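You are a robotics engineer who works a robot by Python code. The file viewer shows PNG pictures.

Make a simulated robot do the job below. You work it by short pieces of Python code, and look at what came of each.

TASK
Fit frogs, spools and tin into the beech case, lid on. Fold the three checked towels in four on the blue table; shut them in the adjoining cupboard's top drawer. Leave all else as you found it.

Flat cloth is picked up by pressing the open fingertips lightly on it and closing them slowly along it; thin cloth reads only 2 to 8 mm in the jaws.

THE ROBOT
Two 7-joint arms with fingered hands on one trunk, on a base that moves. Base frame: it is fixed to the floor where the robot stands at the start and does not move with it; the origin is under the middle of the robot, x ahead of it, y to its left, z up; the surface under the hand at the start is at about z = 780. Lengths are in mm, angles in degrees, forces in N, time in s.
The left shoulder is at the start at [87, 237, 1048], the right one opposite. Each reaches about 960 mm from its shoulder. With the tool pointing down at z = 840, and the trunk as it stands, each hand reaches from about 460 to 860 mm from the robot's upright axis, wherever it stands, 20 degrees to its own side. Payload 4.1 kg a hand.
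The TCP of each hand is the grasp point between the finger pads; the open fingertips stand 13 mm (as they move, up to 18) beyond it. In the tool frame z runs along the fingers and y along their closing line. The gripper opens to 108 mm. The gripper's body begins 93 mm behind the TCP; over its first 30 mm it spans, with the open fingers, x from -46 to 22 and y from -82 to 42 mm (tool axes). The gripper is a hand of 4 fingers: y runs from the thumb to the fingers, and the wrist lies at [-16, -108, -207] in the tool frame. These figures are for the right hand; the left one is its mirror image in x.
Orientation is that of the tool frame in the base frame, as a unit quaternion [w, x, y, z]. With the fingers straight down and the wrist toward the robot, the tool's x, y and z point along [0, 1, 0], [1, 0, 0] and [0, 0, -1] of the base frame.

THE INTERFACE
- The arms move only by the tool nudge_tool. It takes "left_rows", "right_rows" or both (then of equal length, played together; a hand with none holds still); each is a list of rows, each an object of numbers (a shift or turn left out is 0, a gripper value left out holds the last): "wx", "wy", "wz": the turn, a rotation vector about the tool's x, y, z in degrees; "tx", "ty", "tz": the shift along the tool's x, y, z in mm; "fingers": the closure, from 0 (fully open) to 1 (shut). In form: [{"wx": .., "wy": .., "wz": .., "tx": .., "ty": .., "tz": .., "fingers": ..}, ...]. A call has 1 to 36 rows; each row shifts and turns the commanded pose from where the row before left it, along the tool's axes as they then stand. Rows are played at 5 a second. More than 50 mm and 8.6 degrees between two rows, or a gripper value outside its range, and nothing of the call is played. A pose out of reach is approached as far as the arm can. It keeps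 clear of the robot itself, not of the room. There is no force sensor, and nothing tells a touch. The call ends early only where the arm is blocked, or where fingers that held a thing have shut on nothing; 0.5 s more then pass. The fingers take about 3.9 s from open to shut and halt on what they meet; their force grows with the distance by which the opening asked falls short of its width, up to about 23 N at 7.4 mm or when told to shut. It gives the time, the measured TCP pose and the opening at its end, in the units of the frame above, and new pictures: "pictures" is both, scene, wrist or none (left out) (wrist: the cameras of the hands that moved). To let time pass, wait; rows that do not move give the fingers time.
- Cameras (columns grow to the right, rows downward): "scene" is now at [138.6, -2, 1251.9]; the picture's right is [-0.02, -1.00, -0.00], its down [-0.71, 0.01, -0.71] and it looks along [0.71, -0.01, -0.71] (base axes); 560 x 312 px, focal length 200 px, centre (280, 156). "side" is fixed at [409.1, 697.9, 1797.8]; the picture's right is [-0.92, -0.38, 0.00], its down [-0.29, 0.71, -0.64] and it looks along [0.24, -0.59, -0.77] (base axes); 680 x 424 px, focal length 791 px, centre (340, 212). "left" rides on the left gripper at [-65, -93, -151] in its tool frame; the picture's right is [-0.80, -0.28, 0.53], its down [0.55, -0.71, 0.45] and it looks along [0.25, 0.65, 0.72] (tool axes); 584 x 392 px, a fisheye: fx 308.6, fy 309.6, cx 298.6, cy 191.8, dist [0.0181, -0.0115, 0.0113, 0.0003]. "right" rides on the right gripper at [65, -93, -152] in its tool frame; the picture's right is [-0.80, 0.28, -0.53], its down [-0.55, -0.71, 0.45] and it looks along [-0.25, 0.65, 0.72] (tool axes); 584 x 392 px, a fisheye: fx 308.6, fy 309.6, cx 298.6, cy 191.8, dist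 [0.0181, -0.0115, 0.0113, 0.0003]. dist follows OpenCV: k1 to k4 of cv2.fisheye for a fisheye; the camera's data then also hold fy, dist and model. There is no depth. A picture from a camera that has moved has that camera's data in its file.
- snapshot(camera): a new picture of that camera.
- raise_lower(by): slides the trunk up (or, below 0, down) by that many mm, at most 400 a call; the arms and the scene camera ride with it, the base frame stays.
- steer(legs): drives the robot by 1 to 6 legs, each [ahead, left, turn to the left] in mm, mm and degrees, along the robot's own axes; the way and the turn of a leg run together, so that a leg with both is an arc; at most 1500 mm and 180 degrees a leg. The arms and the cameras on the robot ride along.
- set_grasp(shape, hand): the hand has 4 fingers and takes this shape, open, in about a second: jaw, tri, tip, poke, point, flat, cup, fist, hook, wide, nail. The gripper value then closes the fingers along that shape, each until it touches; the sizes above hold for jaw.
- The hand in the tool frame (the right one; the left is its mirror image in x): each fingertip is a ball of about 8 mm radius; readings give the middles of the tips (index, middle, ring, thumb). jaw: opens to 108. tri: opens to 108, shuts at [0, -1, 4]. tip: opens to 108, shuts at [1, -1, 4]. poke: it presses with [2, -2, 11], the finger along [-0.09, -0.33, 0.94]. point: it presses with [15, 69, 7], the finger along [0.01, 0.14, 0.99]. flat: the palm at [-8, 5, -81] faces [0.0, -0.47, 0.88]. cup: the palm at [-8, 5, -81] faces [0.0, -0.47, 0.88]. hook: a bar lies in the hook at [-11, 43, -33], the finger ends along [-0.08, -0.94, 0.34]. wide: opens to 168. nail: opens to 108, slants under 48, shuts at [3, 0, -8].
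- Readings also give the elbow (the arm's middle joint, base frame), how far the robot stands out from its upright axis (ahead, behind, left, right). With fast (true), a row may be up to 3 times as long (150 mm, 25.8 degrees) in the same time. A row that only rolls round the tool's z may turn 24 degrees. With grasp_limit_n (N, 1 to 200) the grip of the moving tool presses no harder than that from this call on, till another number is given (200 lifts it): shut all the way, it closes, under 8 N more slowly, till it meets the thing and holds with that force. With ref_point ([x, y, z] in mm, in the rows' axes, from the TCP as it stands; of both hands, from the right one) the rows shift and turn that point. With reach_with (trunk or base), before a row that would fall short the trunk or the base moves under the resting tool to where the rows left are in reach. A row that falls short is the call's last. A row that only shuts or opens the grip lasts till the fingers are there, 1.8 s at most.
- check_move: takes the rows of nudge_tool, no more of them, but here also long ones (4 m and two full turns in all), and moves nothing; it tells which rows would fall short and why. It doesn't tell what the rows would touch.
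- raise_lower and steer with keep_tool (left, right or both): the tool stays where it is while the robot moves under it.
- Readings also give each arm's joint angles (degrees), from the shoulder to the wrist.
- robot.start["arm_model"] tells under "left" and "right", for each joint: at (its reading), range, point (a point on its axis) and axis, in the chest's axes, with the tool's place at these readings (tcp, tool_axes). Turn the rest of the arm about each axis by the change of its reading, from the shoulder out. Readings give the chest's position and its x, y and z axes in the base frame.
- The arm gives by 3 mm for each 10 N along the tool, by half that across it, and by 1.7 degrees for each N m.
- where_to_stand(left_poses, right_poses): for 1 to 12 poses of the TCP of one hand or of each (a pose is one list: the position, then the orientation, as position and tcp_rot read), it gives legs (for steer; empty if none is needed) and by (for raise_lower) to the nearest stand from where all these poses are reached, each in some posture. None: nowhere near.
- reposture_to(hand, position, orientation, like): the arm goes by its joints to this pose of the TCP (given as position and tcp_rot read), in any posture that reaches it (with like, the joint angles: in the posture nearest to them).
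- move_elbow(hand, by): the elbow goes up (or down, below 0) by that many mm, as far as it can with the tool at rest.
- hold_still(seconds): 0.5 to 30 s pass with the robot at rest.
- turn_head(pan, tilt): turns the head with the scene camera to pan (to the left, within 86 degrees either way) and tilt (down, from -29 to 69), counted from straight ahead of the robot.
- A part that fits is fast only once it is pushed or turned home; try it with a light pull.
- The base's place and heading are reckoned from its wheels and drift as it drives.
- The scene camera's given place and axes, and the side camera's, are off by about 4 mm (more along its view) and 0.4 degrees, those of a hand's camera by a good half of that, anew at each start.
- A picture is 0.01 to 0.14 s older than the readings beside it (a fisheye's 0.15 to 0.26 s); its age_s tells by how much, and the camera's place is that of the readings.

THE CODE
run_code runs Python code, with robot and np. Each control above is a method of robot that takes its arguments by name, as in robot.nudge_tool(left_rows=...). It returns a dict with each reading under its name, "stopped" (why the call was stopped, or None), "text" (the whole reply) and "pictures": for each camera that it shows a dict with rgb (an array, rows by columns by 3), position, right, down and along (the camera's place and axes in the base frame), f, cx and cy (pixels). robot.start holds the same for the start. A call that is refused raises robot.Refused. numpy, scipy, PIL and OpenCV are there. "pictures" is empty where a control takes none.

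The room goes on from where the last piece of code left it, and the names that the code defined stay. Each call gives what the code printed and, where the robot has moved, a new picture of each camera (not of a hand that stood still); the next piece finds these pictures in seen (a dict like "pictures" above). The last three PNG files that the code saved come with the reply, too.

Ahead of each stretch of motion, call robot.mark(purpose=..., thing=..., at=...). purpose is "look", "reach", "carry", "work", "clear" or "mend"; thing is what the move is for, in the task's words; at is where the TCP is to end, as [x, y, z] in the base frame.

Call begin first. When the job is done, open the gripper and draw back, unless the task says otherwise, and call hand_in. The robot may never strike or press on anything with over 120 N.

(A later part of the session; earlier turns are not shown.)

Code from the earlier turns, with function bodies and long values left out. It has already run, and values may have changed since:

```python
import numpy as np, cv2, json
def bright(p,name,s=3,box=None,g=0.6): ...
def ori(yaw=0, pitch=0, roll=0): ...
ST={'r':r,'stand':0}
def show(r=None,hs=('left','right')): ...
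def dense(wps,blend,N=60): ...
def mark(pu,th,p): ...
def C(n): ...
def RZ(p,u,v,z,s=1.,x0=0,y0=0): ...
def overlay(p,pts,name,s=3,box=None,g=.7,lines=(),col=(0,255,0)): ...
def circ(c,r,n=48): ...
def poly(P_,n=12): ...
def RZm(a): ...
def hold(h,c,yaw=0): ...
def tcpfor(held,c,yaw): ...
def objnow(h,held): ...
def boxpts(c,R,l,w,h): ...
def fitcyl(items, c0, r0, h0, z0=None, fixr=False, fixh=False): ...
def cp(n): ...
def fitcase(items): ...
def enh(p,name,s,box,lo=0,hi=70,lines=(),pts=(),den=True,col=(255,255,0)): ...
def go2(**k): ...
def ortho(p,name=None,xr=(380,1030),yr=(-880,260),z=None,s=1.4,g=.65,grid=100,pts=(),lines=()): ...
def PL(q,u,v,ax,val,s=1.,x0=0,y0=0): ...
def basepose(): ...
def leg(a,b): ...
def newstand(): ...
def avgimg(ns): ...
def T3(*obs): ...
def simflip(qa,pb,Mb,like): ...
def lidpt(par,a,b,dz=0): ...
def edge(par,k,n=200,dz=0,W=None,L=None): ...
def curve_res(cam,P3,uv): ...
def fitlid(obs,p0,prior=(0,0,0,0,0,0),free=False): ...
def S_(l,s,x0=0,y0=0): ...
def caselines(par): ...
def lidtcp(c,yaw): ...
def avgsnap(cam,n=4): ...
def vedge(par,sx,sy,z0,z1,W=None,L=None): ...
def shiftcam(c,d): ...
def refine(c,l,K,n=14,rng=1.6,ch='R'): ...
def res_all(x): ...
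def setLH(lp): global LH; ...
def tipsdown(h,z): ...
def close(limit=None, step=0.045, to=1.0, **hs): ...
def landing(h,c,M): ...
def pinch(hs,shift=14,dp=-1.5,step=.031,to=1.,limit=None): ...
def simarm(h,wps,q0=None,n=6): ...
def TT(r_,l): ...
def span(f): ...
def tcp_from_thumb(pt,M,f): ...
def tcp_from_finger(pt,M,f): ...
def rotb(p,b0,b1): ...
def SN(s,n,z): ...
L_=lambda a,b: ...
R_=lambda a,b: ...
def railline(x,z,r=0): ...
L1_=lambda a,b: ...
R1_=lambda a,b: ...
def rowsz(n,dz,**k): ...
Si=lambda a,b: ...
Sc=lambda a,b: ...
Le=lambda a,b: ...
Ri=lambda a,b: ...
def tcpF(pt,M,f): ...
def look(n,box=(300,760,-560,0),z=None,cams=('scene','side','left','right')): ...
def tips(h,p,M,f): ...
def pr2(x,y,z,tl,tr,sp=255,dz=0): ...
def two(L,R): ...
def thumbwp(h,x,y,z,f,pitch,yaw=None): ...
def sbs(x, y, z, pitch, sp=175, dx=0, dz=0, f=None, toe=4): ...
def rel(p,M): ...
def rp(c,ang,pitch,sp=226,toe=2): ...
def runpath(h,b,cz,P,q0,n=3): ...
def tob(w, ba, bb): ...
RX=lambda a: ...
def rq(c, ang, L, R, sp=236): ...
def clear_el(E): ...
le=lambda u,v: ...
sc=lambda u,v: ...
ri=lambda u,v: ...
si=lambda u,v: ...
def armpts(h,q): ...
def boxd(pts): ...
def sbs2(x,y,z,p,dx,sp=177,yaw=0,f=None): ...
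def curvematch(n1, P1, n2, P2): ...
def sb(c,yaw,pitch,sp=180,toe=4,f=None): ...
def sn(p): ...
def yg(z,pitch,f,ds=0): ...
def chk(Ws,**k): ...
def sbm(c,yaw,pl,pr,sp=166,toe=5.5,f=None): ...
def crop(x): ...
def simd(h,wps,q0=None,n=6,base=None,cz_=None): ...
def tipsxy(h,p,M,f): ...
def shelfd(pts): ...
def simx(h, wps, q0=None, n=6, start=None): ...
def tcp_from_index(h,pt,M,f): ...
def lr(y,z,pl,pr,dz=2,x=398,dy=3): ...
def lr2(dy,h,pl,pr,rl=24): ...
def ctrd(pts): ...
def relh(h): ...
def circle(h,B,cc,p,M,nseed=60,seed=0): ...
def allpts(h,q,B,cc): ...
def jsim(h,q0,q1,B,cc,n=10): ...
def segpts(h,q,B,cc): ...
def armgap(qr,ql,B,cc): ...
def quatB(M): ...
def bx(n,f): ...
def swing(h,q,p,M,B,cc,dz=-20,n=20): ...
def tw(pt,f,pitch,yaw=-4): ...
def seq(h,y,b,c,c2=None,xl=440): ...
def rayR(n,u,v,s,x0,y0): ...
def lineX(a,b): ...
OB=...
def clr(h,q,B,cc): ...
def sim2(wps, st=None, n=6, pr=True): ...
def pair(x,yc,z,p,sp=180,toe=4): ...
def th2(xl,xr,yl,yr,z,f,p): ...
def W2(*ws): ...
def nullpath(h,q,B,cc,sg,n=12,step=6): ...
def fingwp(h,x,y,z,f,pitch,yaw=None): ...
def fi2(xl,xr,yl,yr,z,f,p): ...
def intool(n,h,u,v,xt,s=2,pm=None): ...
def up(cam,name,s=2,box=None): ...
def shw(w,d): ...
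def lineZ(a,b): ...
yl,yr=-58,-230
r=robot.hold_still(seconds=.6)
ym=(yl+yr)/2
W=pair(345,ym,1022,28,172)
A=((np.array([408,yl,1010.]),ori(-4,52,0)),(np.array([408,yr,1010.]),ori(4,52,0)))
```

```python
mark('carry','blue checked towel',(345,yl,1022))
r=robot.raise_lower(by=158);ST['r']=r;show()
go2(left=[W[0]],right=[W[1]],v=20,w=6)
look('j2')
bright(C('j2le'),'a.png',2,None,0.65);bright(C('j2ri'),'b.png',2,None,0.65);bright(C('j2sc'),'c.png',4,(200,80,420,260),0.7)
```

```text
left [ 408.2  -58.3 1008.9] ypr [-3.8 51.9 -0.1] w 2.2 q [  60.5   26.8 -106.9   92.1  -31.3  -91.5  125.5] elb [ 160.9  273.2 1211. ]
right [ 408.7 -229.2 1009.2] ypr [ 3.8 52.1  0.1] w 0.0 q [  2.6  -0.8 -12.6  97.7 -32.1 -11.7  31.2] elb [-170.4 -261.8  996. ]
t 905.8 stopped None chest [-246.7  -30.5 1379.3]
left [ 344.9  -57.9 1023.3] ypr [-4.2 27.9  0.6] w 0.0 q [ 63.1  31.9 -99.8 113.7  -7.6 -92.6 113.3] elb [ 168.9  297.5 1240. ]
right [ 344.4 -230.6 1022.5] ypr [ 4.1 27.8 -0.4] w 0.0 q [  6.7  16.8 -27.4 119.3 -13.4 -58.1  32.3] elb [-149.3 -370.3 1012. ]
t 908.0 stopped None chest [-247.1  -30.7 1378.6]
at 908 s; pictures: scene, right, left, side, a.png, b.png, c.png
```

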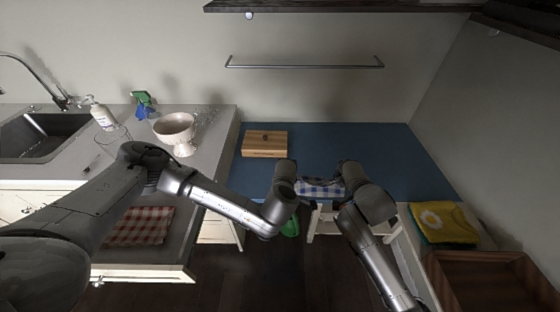

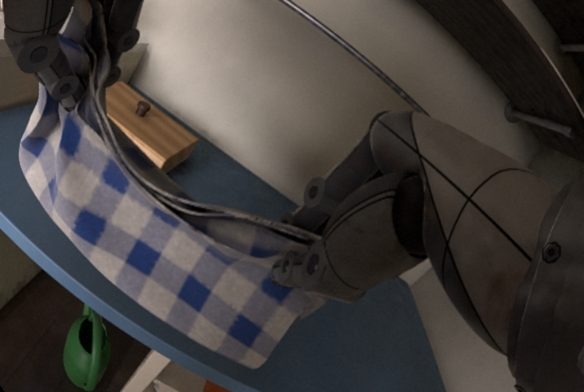

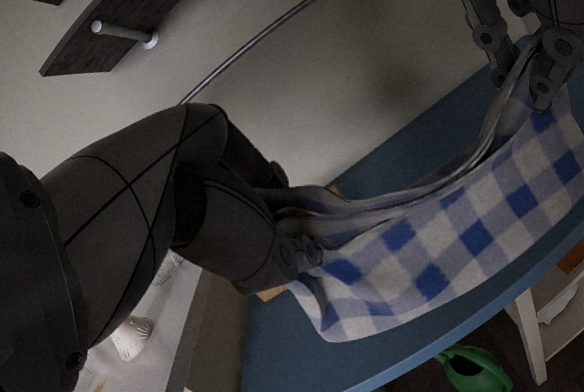

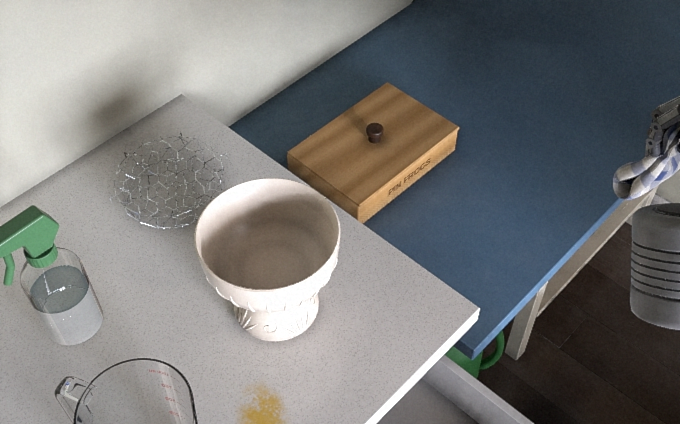

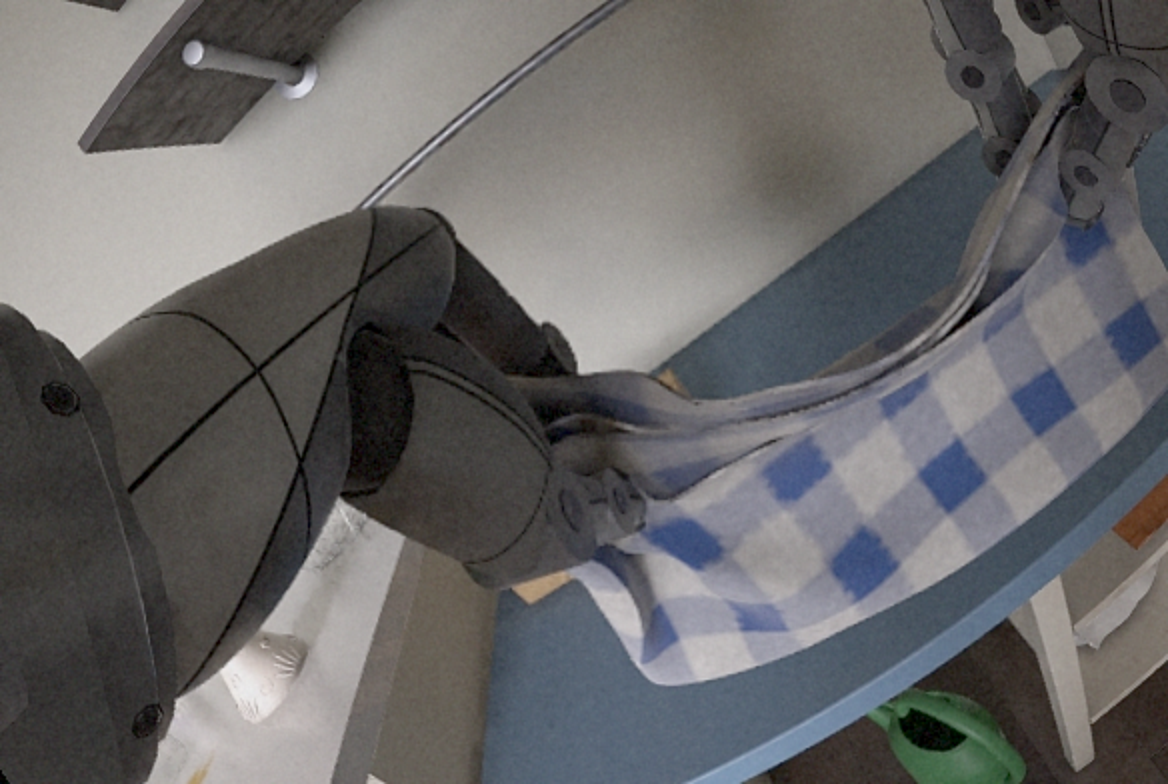

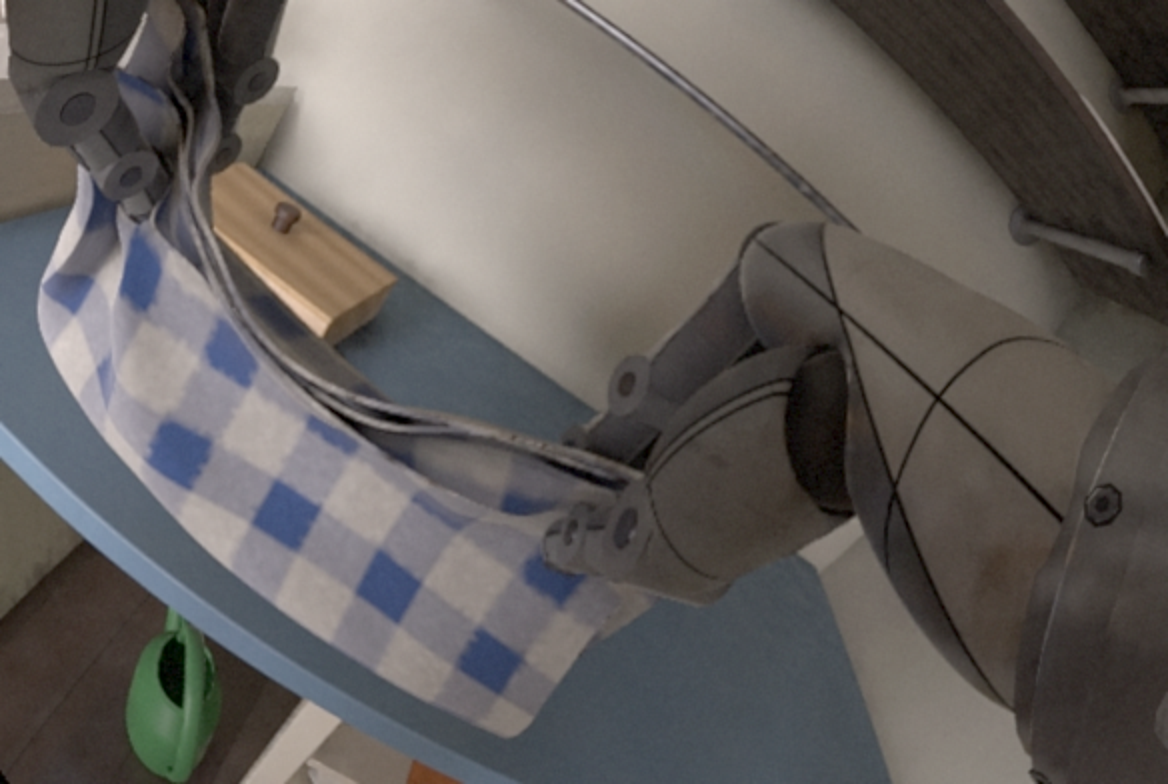

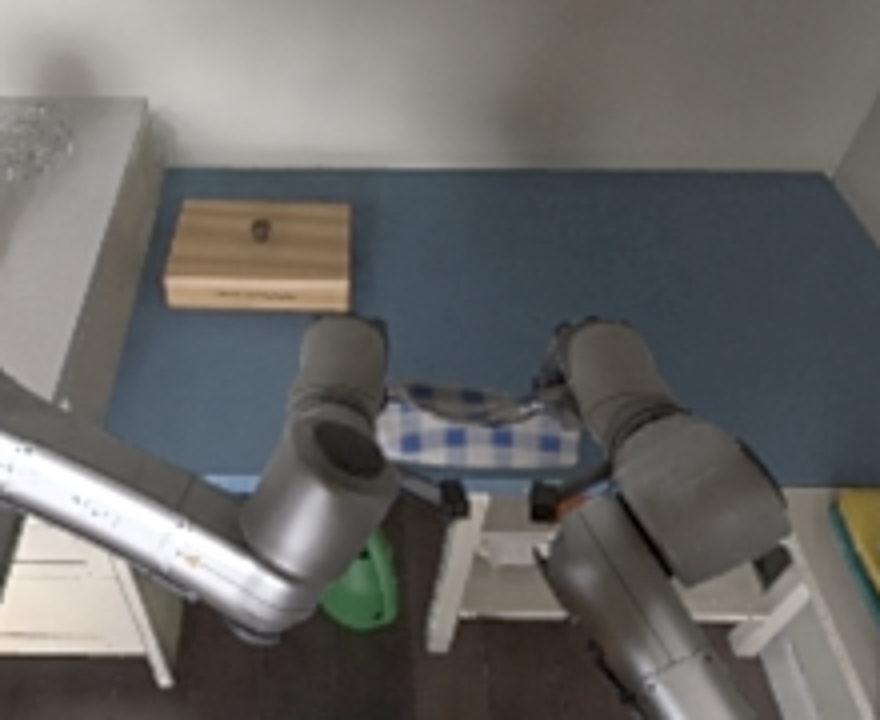

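```python
print('fold right corner',T3(('j2ri',515,735,2,0,0),('j2sc',578,464,4,200,80)))
print('fold left corner',T3(('j2ri',42,300,2,0,0),('j2le',655,682,2,0,0)))
ortho(C('j2sc'),'a.png',xr=(0,480),yr=(260,900),z=795,s=2,grid=50)
bright(C('j2si'),'b.png',6,(580,80,680,230),0.7)
sim2([((-285,674,-3.3),None,None,None)])
```

```text
fold right corner (array([ 348.1, -280.2,  903.3]), [0.2, 0.2])
fold left corner (array([334.7, -30.8, 959.4]), [1.4, 1.4])
[-285.  674.   -3.] 1379 gap 14
   l [ 316  647 1038] q[  63   32 -100  114   -8  -93  113] e0 el[ 159 1001 1244] sw383 (211, 'ctr', 22)
   r [ 315  473 1037] q[  7  17 -27 119 -13 -58  32] e0 el[-158  332 1015] sw355 (140, 'front', 8)
at 908 s; pictures: a.png, b.png
```

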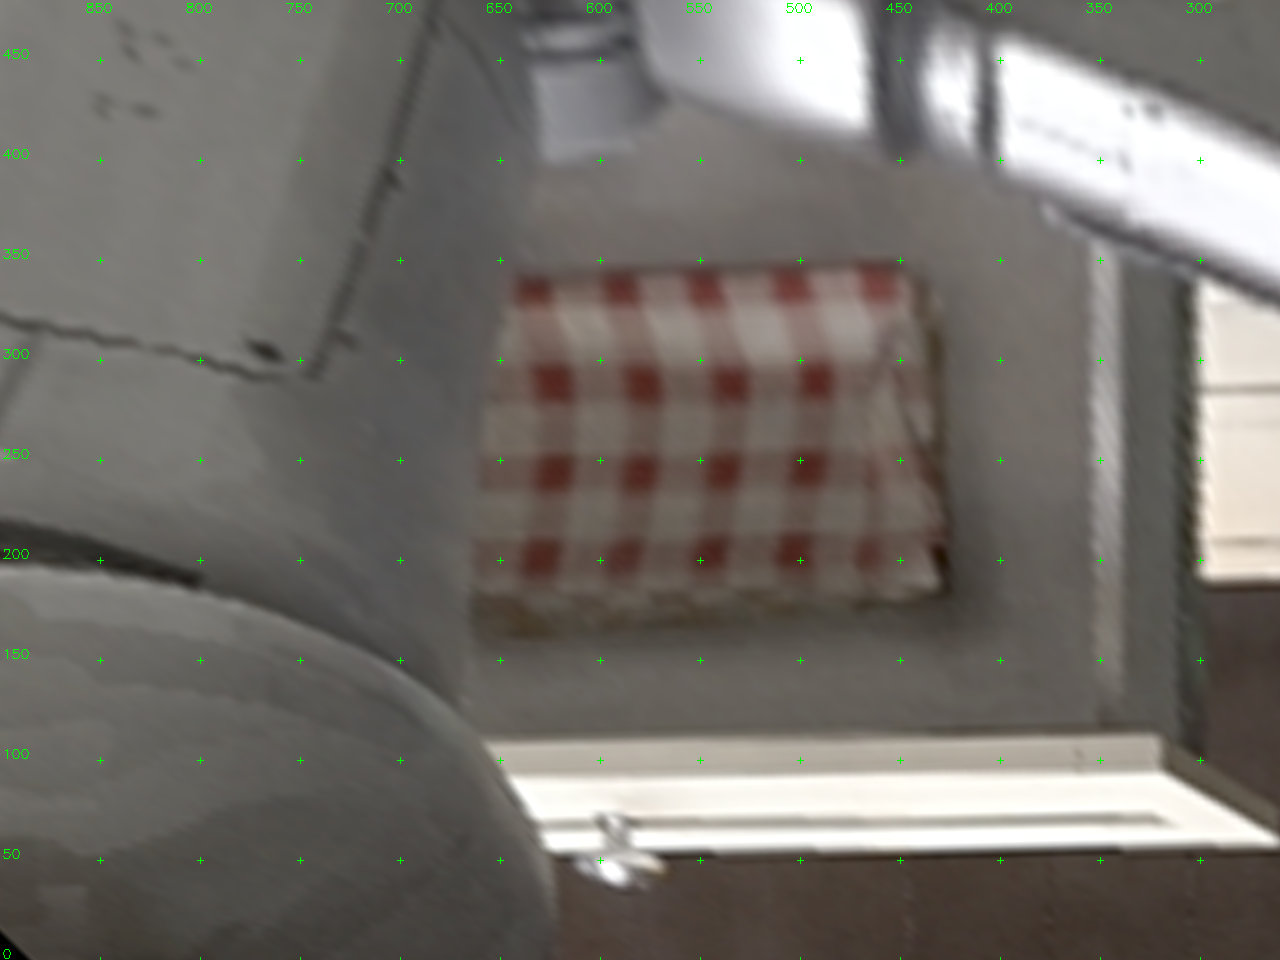

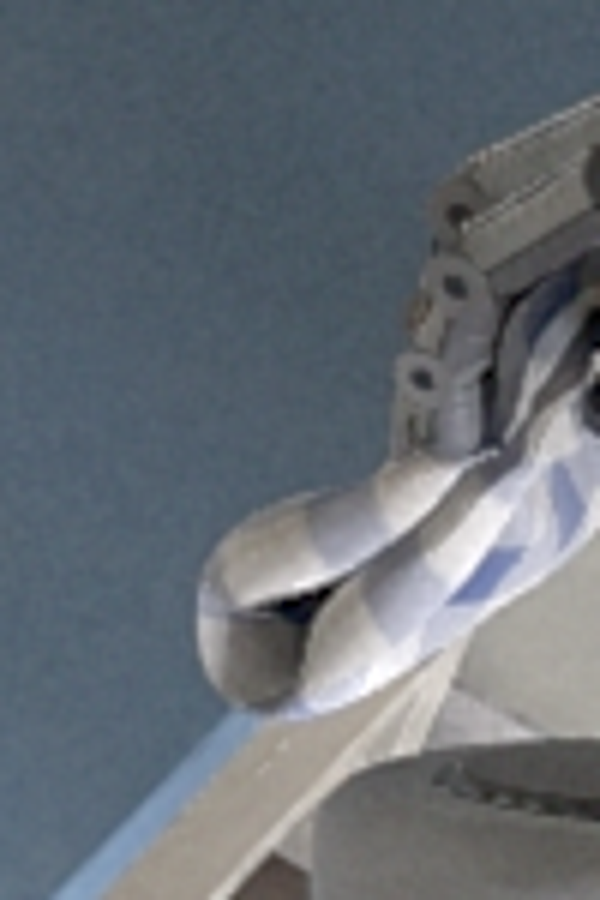

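```python
print(PL(C('j2si'),621.7,196.7,1,-25,1))
mark('carry','blue checked towel',(315,644,1022))
r=robot.steer(legs=[leg(basepose(),np.array((-285,672,-3.3)))]);ST['r']=r;newstand();show();print(basepose())
look('j3')
bright(C('j3le'),'a.png',2,None,0.65);bright(C('j3ri'),'b.png',2,None,0.65);ortho(C('j3sc'),'c.png',xr=(0,480),yr=(260,900),z=795,s=2,grid=50)
```

```text
[362.7 -25.  932.7]
left [ 312.9  653.2 1023.5] ypr [-4.1 27.9  0.4] w 0.0 q [ 63.   32.  -99.7 113.8  -7.6 -92.5 113.4] elb [ 136.5 1009.9 1240. ]
right [ 312.9  480.4 1022.8] ypr [ 4.1 27.9 -0.4] w 0.0 q [  6.8  16.8 -27.4 119.3 -13.4 -58.1  32.3] elb [-181.   340.3 1012.1]
t 912.6 stopped None chest [-278.9  680.  1378.6]
[-283.9  680.3   -3.3]
at 913 s; pictures: scene, right, left, side, a.png, b.png, c.png
```

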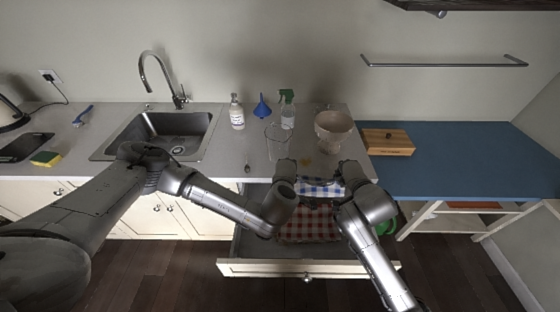

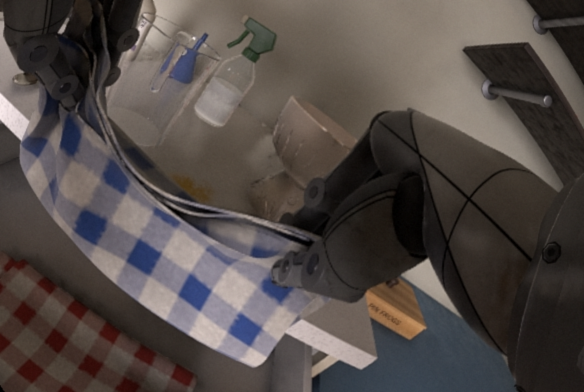

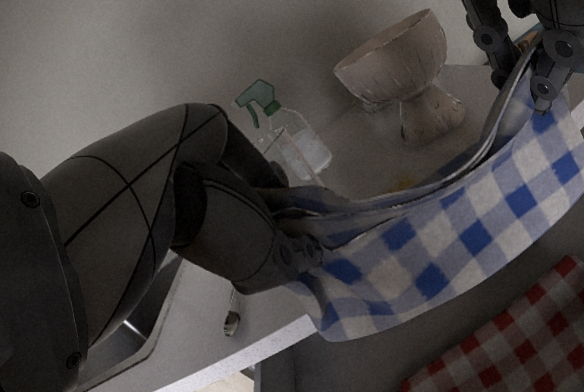

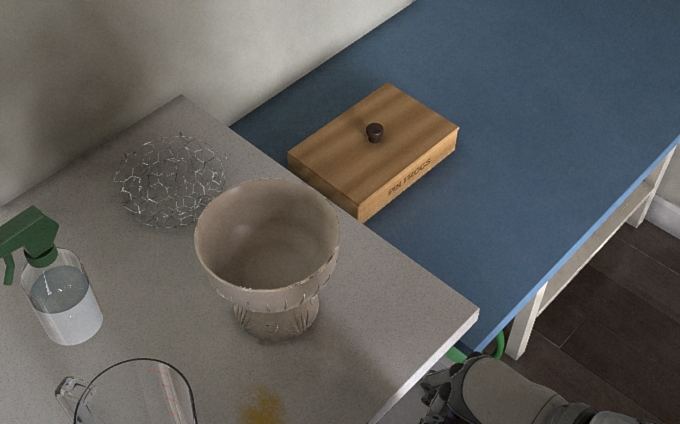

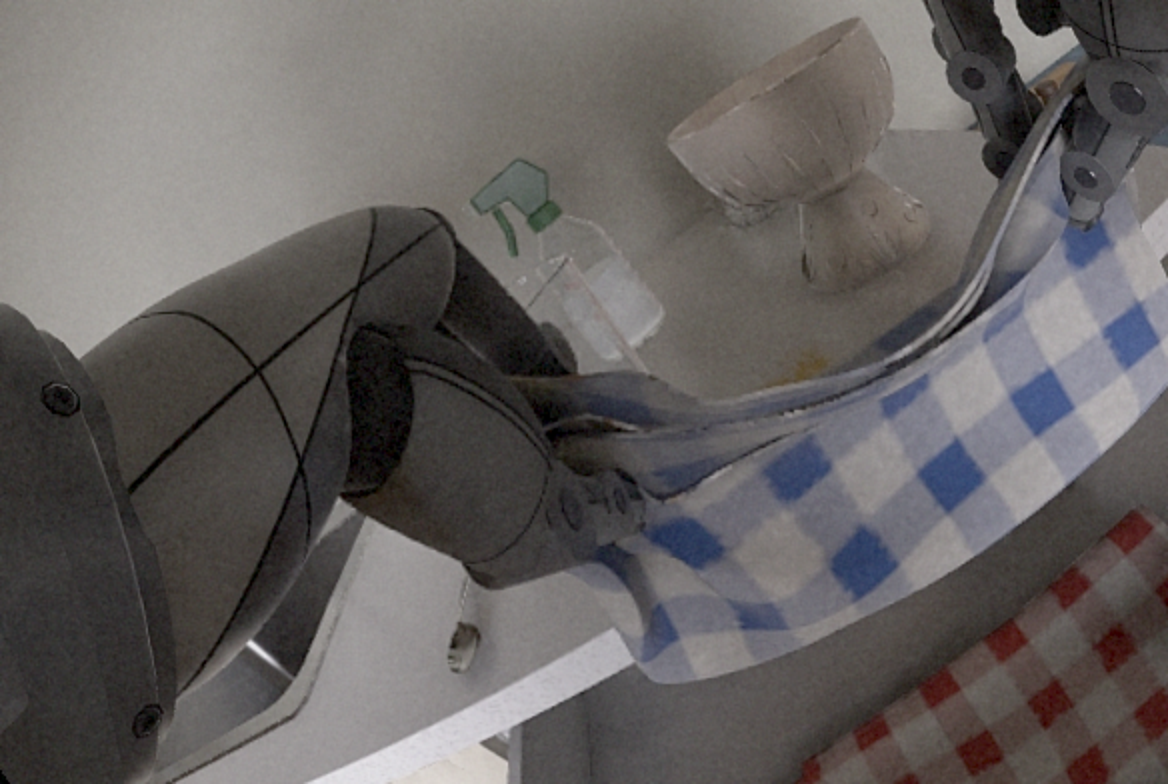

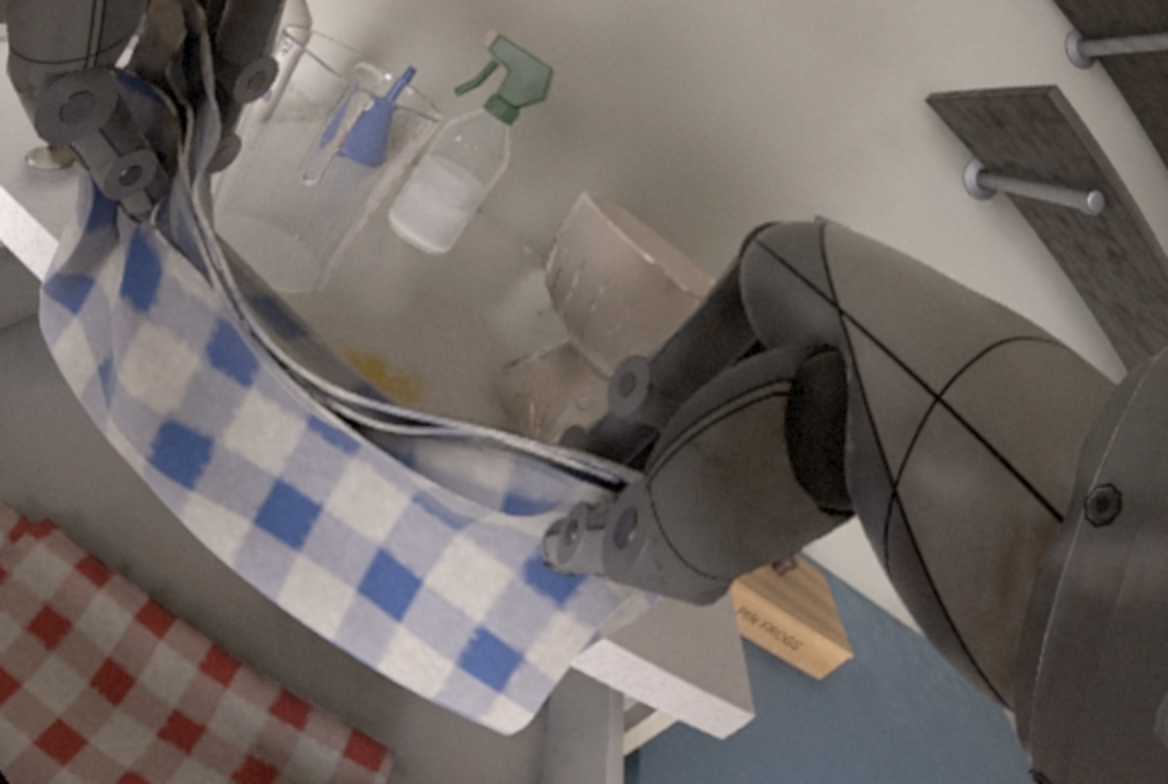

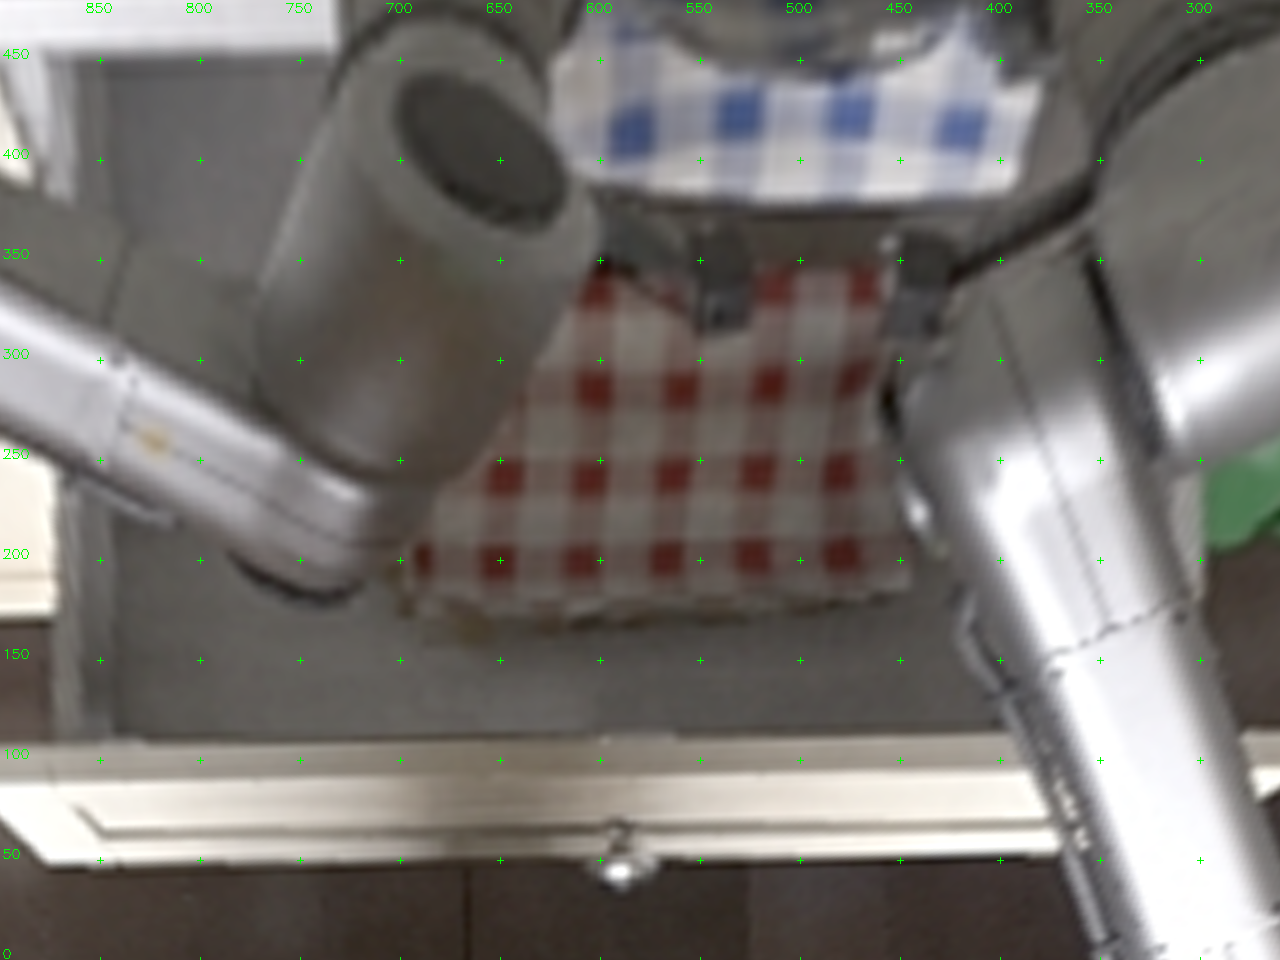

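```python
for a,b in zip([(365,745),(290,708),(220,662),(155,618),(92,572)],[(1130,530),(1068,590),(1003,640),(940,688),(872,735)]):
    print(T3(('j3ri',*a,2,0,0),('j3le',*b,2,0,0)))
for a,b in zip([(255,770),(178,735),(112,683),(50,625)],[(1160,608),(1112,650),(1048,702),(980,752)]):
    print('row2',T3(('j3ri',*a,2,0,0),('j3le',*b,2,0,0)))
print('lip',RZ(C('j3ri'),752,715,911,2),RZ(C('j3ri'),724,738,883,2),RZ(C('j3le'),612,630,911,2),RZ(C('j3le'),400,742,911,2))
bright(C('j3sc'),'c.png',5,(200,150,420,300),0.7)
yc=573
def P2(x,z,p): return pair(x,yc,z,p,172)
LAY=[(342,950,27),(343,903,26),(310,874,23),(272,845,18),(244,820,14)]
st=sim2([(None,None,*P2(*w)) for w in LAY])
```

```text
(array([316.5, 475.9, 835.6]), [0.0, 0.0])
(array([323.8, 515. , 817.5]), [0.4, 0.4])
(array([324.5, 557.1, 816.6]), [0.6, 0.6])
(array([322.8, 597. , 815.9]), [0.6, 0.6])
(array([322.6, 639.2, 811.5]), [0.7, 0.7])
row2 (array([242.1, 522.1, 910.2]), [0.1, 0.1])
row2 (array([233.6, 547.5, 925.1]), [1.9, 1.9])
row2 (array([234.1, 572. , 924.4]), [1.3, 1.3])
row2 (array([233.4, 596.7, 927.1]), [0.1, 0.1])
lip [398.  276.4 911. ] [397.8 273.3 883. ] [395.3 725.9 911. ] [392.9 896.9 911. ]
[-284.  680.   -3.] 1379 gap 13
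   l [342 659 950] q[  59   29 -103  100  -11  -81  118] e0 el[ 146 1001 1210] sw433 (128, 'ctr', 22)
   r [342 487 950] q[  6  13 -27 104 -16 -46  34] e0 el[-159  361 1009] sw413 (112, 'front', 11)
[-284.  680.   -3.] 1379 gap 13
   l [343 659 903] q[  56   27 -105   92  -12  -77  121] e0 el[ 136  991 1189] sw458 (89, 'ctr', 22)
   r [343 487 903] q[  5  11 -26  96 -19 -39  36] e0 el[-166  373 1005] sw438 (87, 'front', 12)
[-284.  680.   -3.] 1379 gap 13
   l [310 659 874] q[  53   26 -106   93  -12  -78  121] e0 el[ 125  990 1171] sw455 (89, 'ctr', 22)
   r [310 487 874] q[  1  12 -28  97 -19 -39  35] e0 el[-193  373 1002] sw435 (79, 'front', 13)
[-284.  680.   -3.] 1379 gap 11
   l [272 659 845] q[  51   25 -107   94  -10  -79  121] e0 el[ 114  989 1156] sw452 (67, 'front', 20)
   r [272 487 845] q[ -2  13 -29  99 -18 -42  35] e0 el[-217  369 1001] sw430 (67, 'front', 20)
[-284.  680.   -3.] 1379 gap 10
   l [244 659 820] q[  49   24 -108   94   -9  -78  121] e0 el[ 105  988 1144] sw454 (44, 'front', 20)
   r [244 487 820] q[ -4  13 -30  99 -17 -44  35] e0 el[-232  367 1002] sw430 (44, 'front', 20)
at 913 s; pictures: c.png
```

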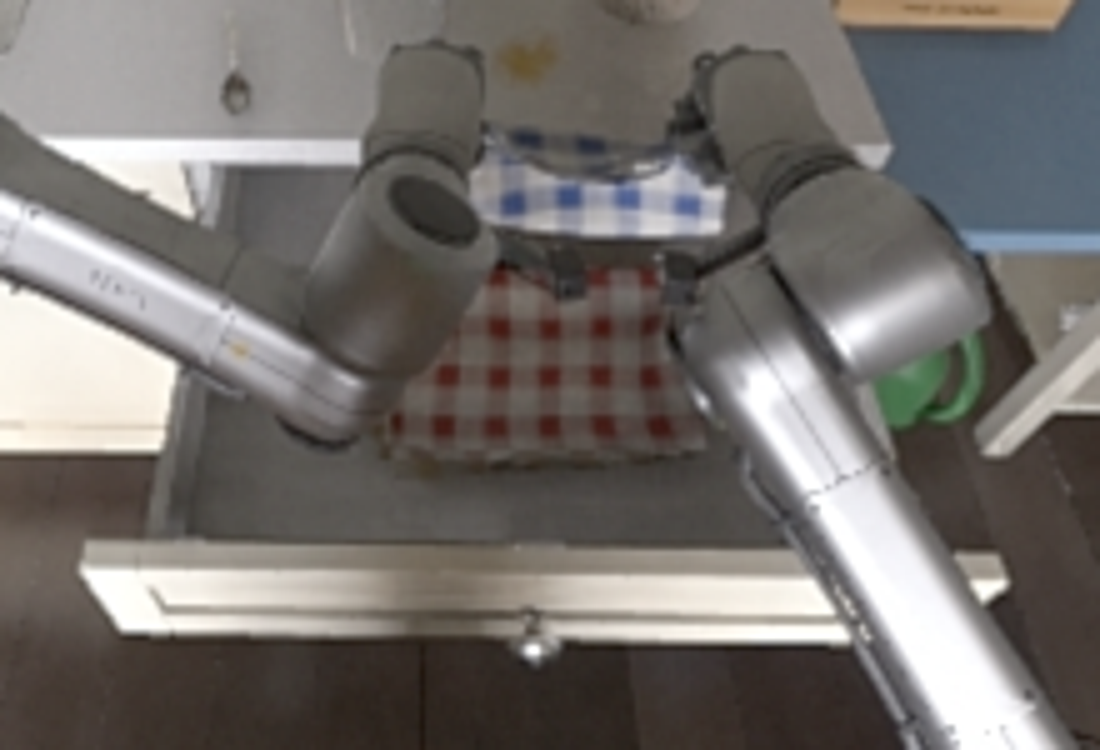

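```python
yc=574
LAY=[(338,960,27),(337,915,26),(307,884,23),(271,852,18),(241,823,14)]
mark('carry','blue checked towel',(241,yc+86,823))
go2(left=[P2(*w)[0] for w in LAY],right=[P2(*w)[1] for w in LAY],v=[24,18,14,14,12],blend=14)
look('j4',cams=('scene','left','right'))
bright(C('j4le'),'a.png',2,None,0.6);bright(C('j4ri'),'b.png',2,None,0.6);bright(C('j4sc'),'c.png',5,(200,150,420,300),0.7)
```

```text
left [241.4 660.7 824.5] ypr [-3.9 14.2 -0.2] w 0.0 q [  49.    25.1 -106.2   96.2   -9.8  -79.3  120. ] elb [  82.3  995.1 1144. ]
right [240.2 487.5 824.2] ypr [ 4.2 14.3  0.2] w 0.0 q [ -4.2  12.9 -29.9 101.2 -16.7 -44.1  33.5] elb [-256.6  368.7 1000. ]
t 916.8 stopped None chest [-279.9  680.2 1379.1]
at 917 s; pictures: scene, right, left, side, a.png, b.png, c.png
```

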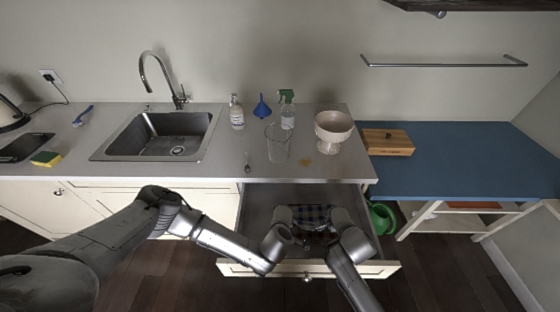

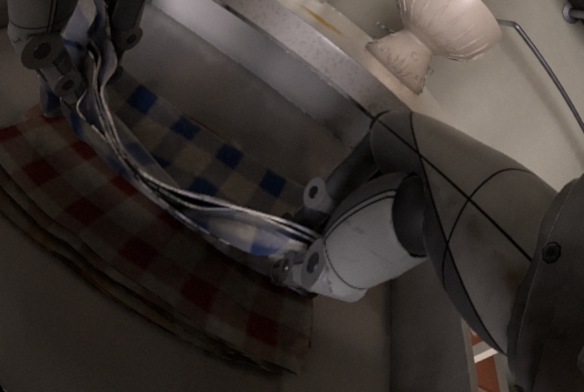

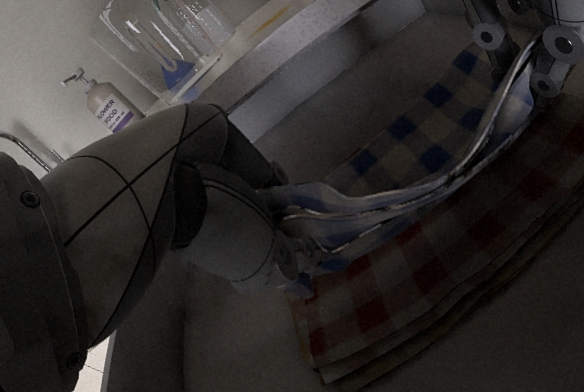

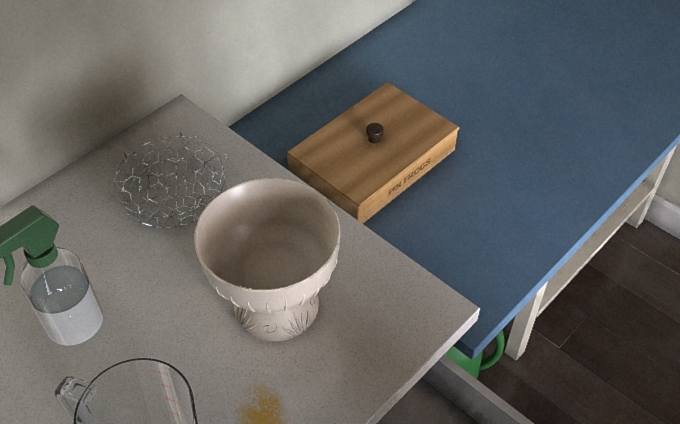

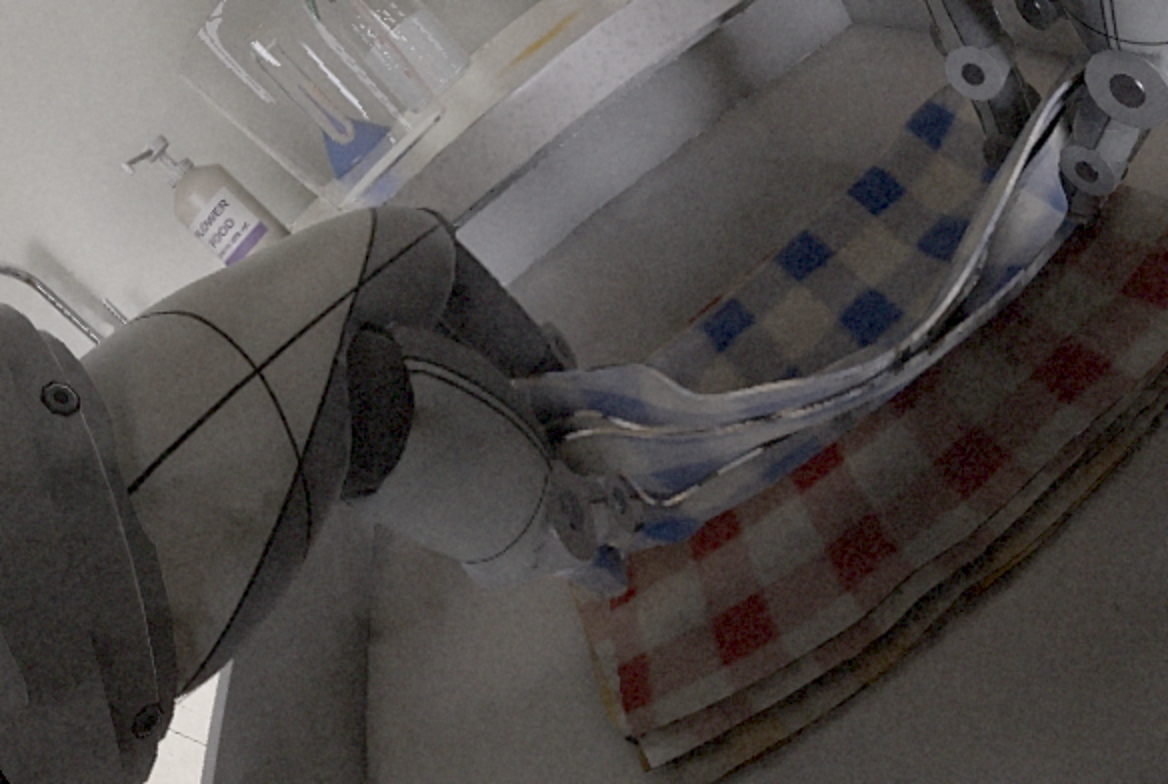

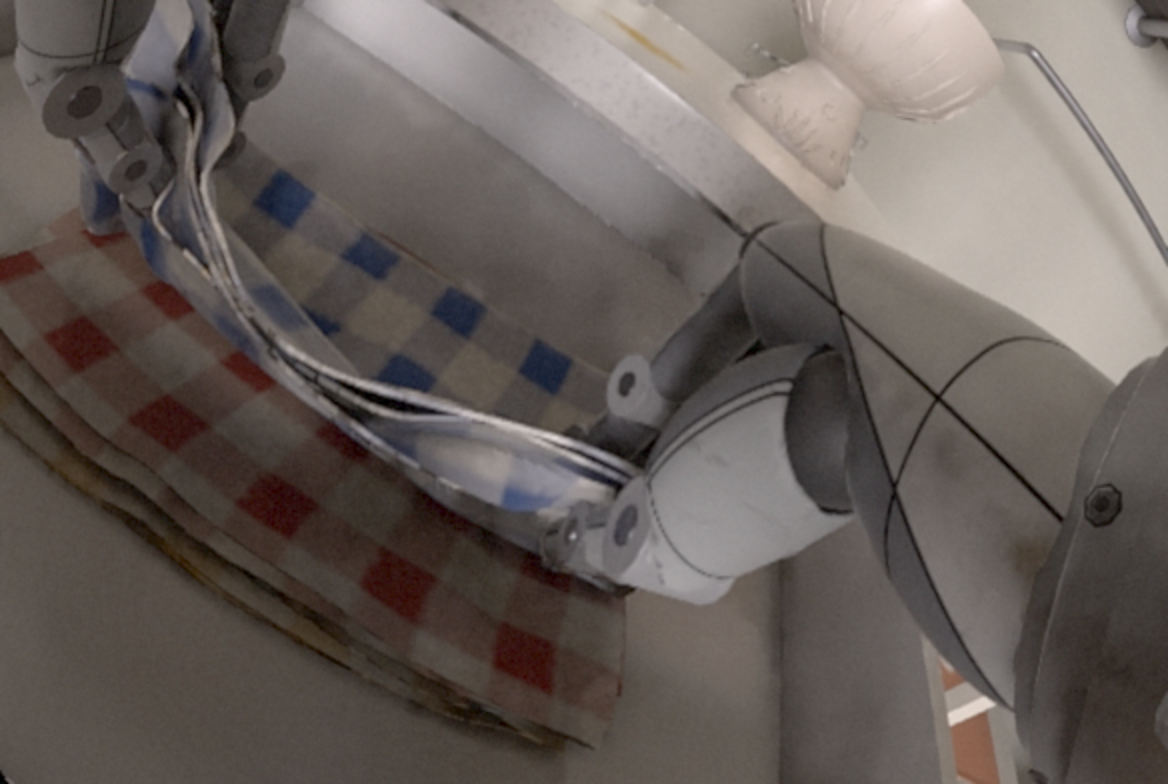

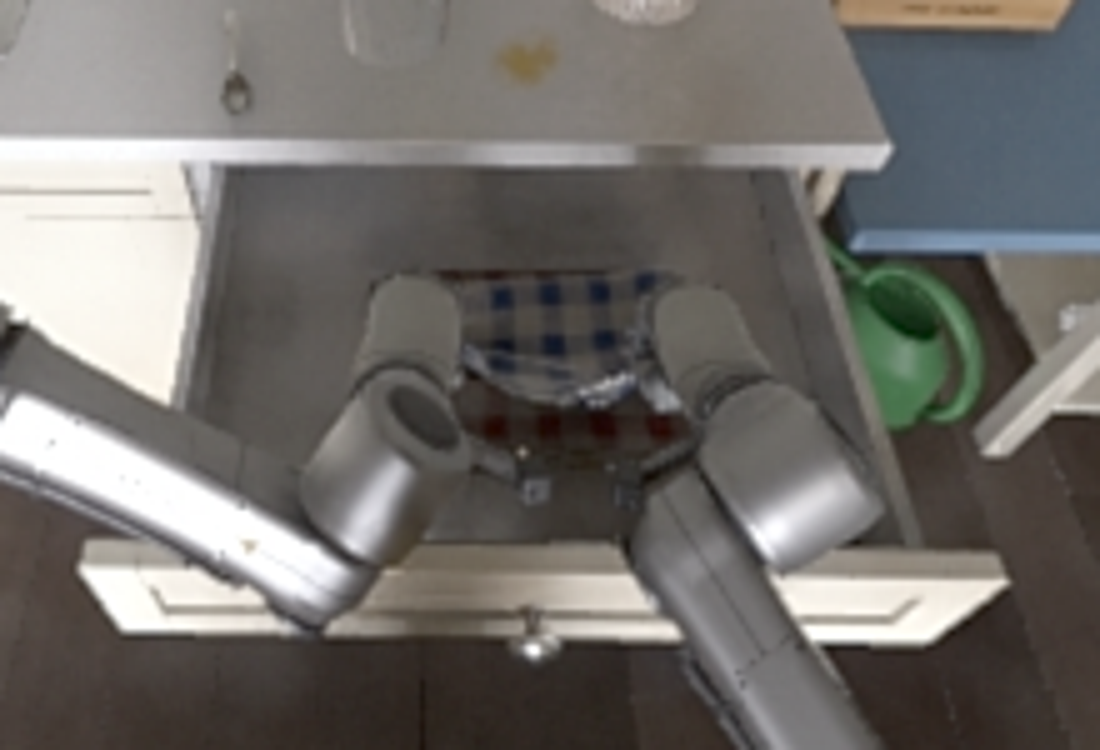

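```python
REL=[(240,825,14,.55),(234,831,14,.12),(217,840,14,.08),(217,880,16,.12),(232,950,22,.28)]
st=sim2([(None,None,*P2(*w[:3])) for w in REL[2:]])
mark('clear','blue checked towel',(232,yc+86,950))
go2(left=[(*P2(*w[:3])[0],w[3]) for w in REL],right=[(*P2(*w[:3])[1],w[3]) for w in REL],v=[8,8,10,16,28],df=.055,blend=10)
look('j5',cams=('scene','left','right'))
bright(C('j5le'),'a.png',2,None,0.6);bright(C('j5ri'),'b.png',2,None,0.6);bright(C('j5sc'),'c.png',5,(200,150,420,300),0.7)
```

```text
[-285.  680.   -3.] 1379 gap 10
   l [217 660 840] q[  48   25 -107  101  -10  -83  119] e0 el[  99  997 1142] sw431 (40, 'front', 21)
   r [217 488 840] q[ -8  14 -31 106 -17 -47  33] e0 el[-258  365 1004] sw405 (40, 'front', 21)
[-285.  680.   -3.] 1379 gap 11
   l [217 660 880] q[  49   27 -106  107  -10  -88  118] e0 el[ 107 1004 1155] sw408 (44, 'front', 21)
   r [217 488 880] q[ -8  15 -31 112 -17 -51  32] e0 el[-260  359 1005] sw381 (44, 'front', 21)
[-285.  680.   -3.] 1379 gap 12
   l [232 660 950] q[  53   29 -104  114  -12  -95  116] e0 el[ 124 1009 1179] sw377 (76, 'front', 21)
   r [232 488 950] q[ -6  15 -31 120 -17 -54  32] e0 el[-248  354 1005] sw348 (76, 'front', 21)
left [232.9 659.9 949.8] ypr [-3.9 21.7 -0. ] w 78.1 q [  54.7   29.2 -104.   115.3  -11.2  -96.   115.8] elb [ 106.8 1009.5 1183. ]
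right [232.5 489.2 950. ] ypr [ 3.6 21.5 -0.2] w 79.4 q [ -5.1  14.9 -30.7 121.  -18.3 -55.9  31.9] elb [-263.8  356.4 1001. ]
t 927.4 stopped None chest [-279.9  680.2 1378.1]
at 927 s; pictures: scene, right, left, side, a.png, b.png, c.png
```

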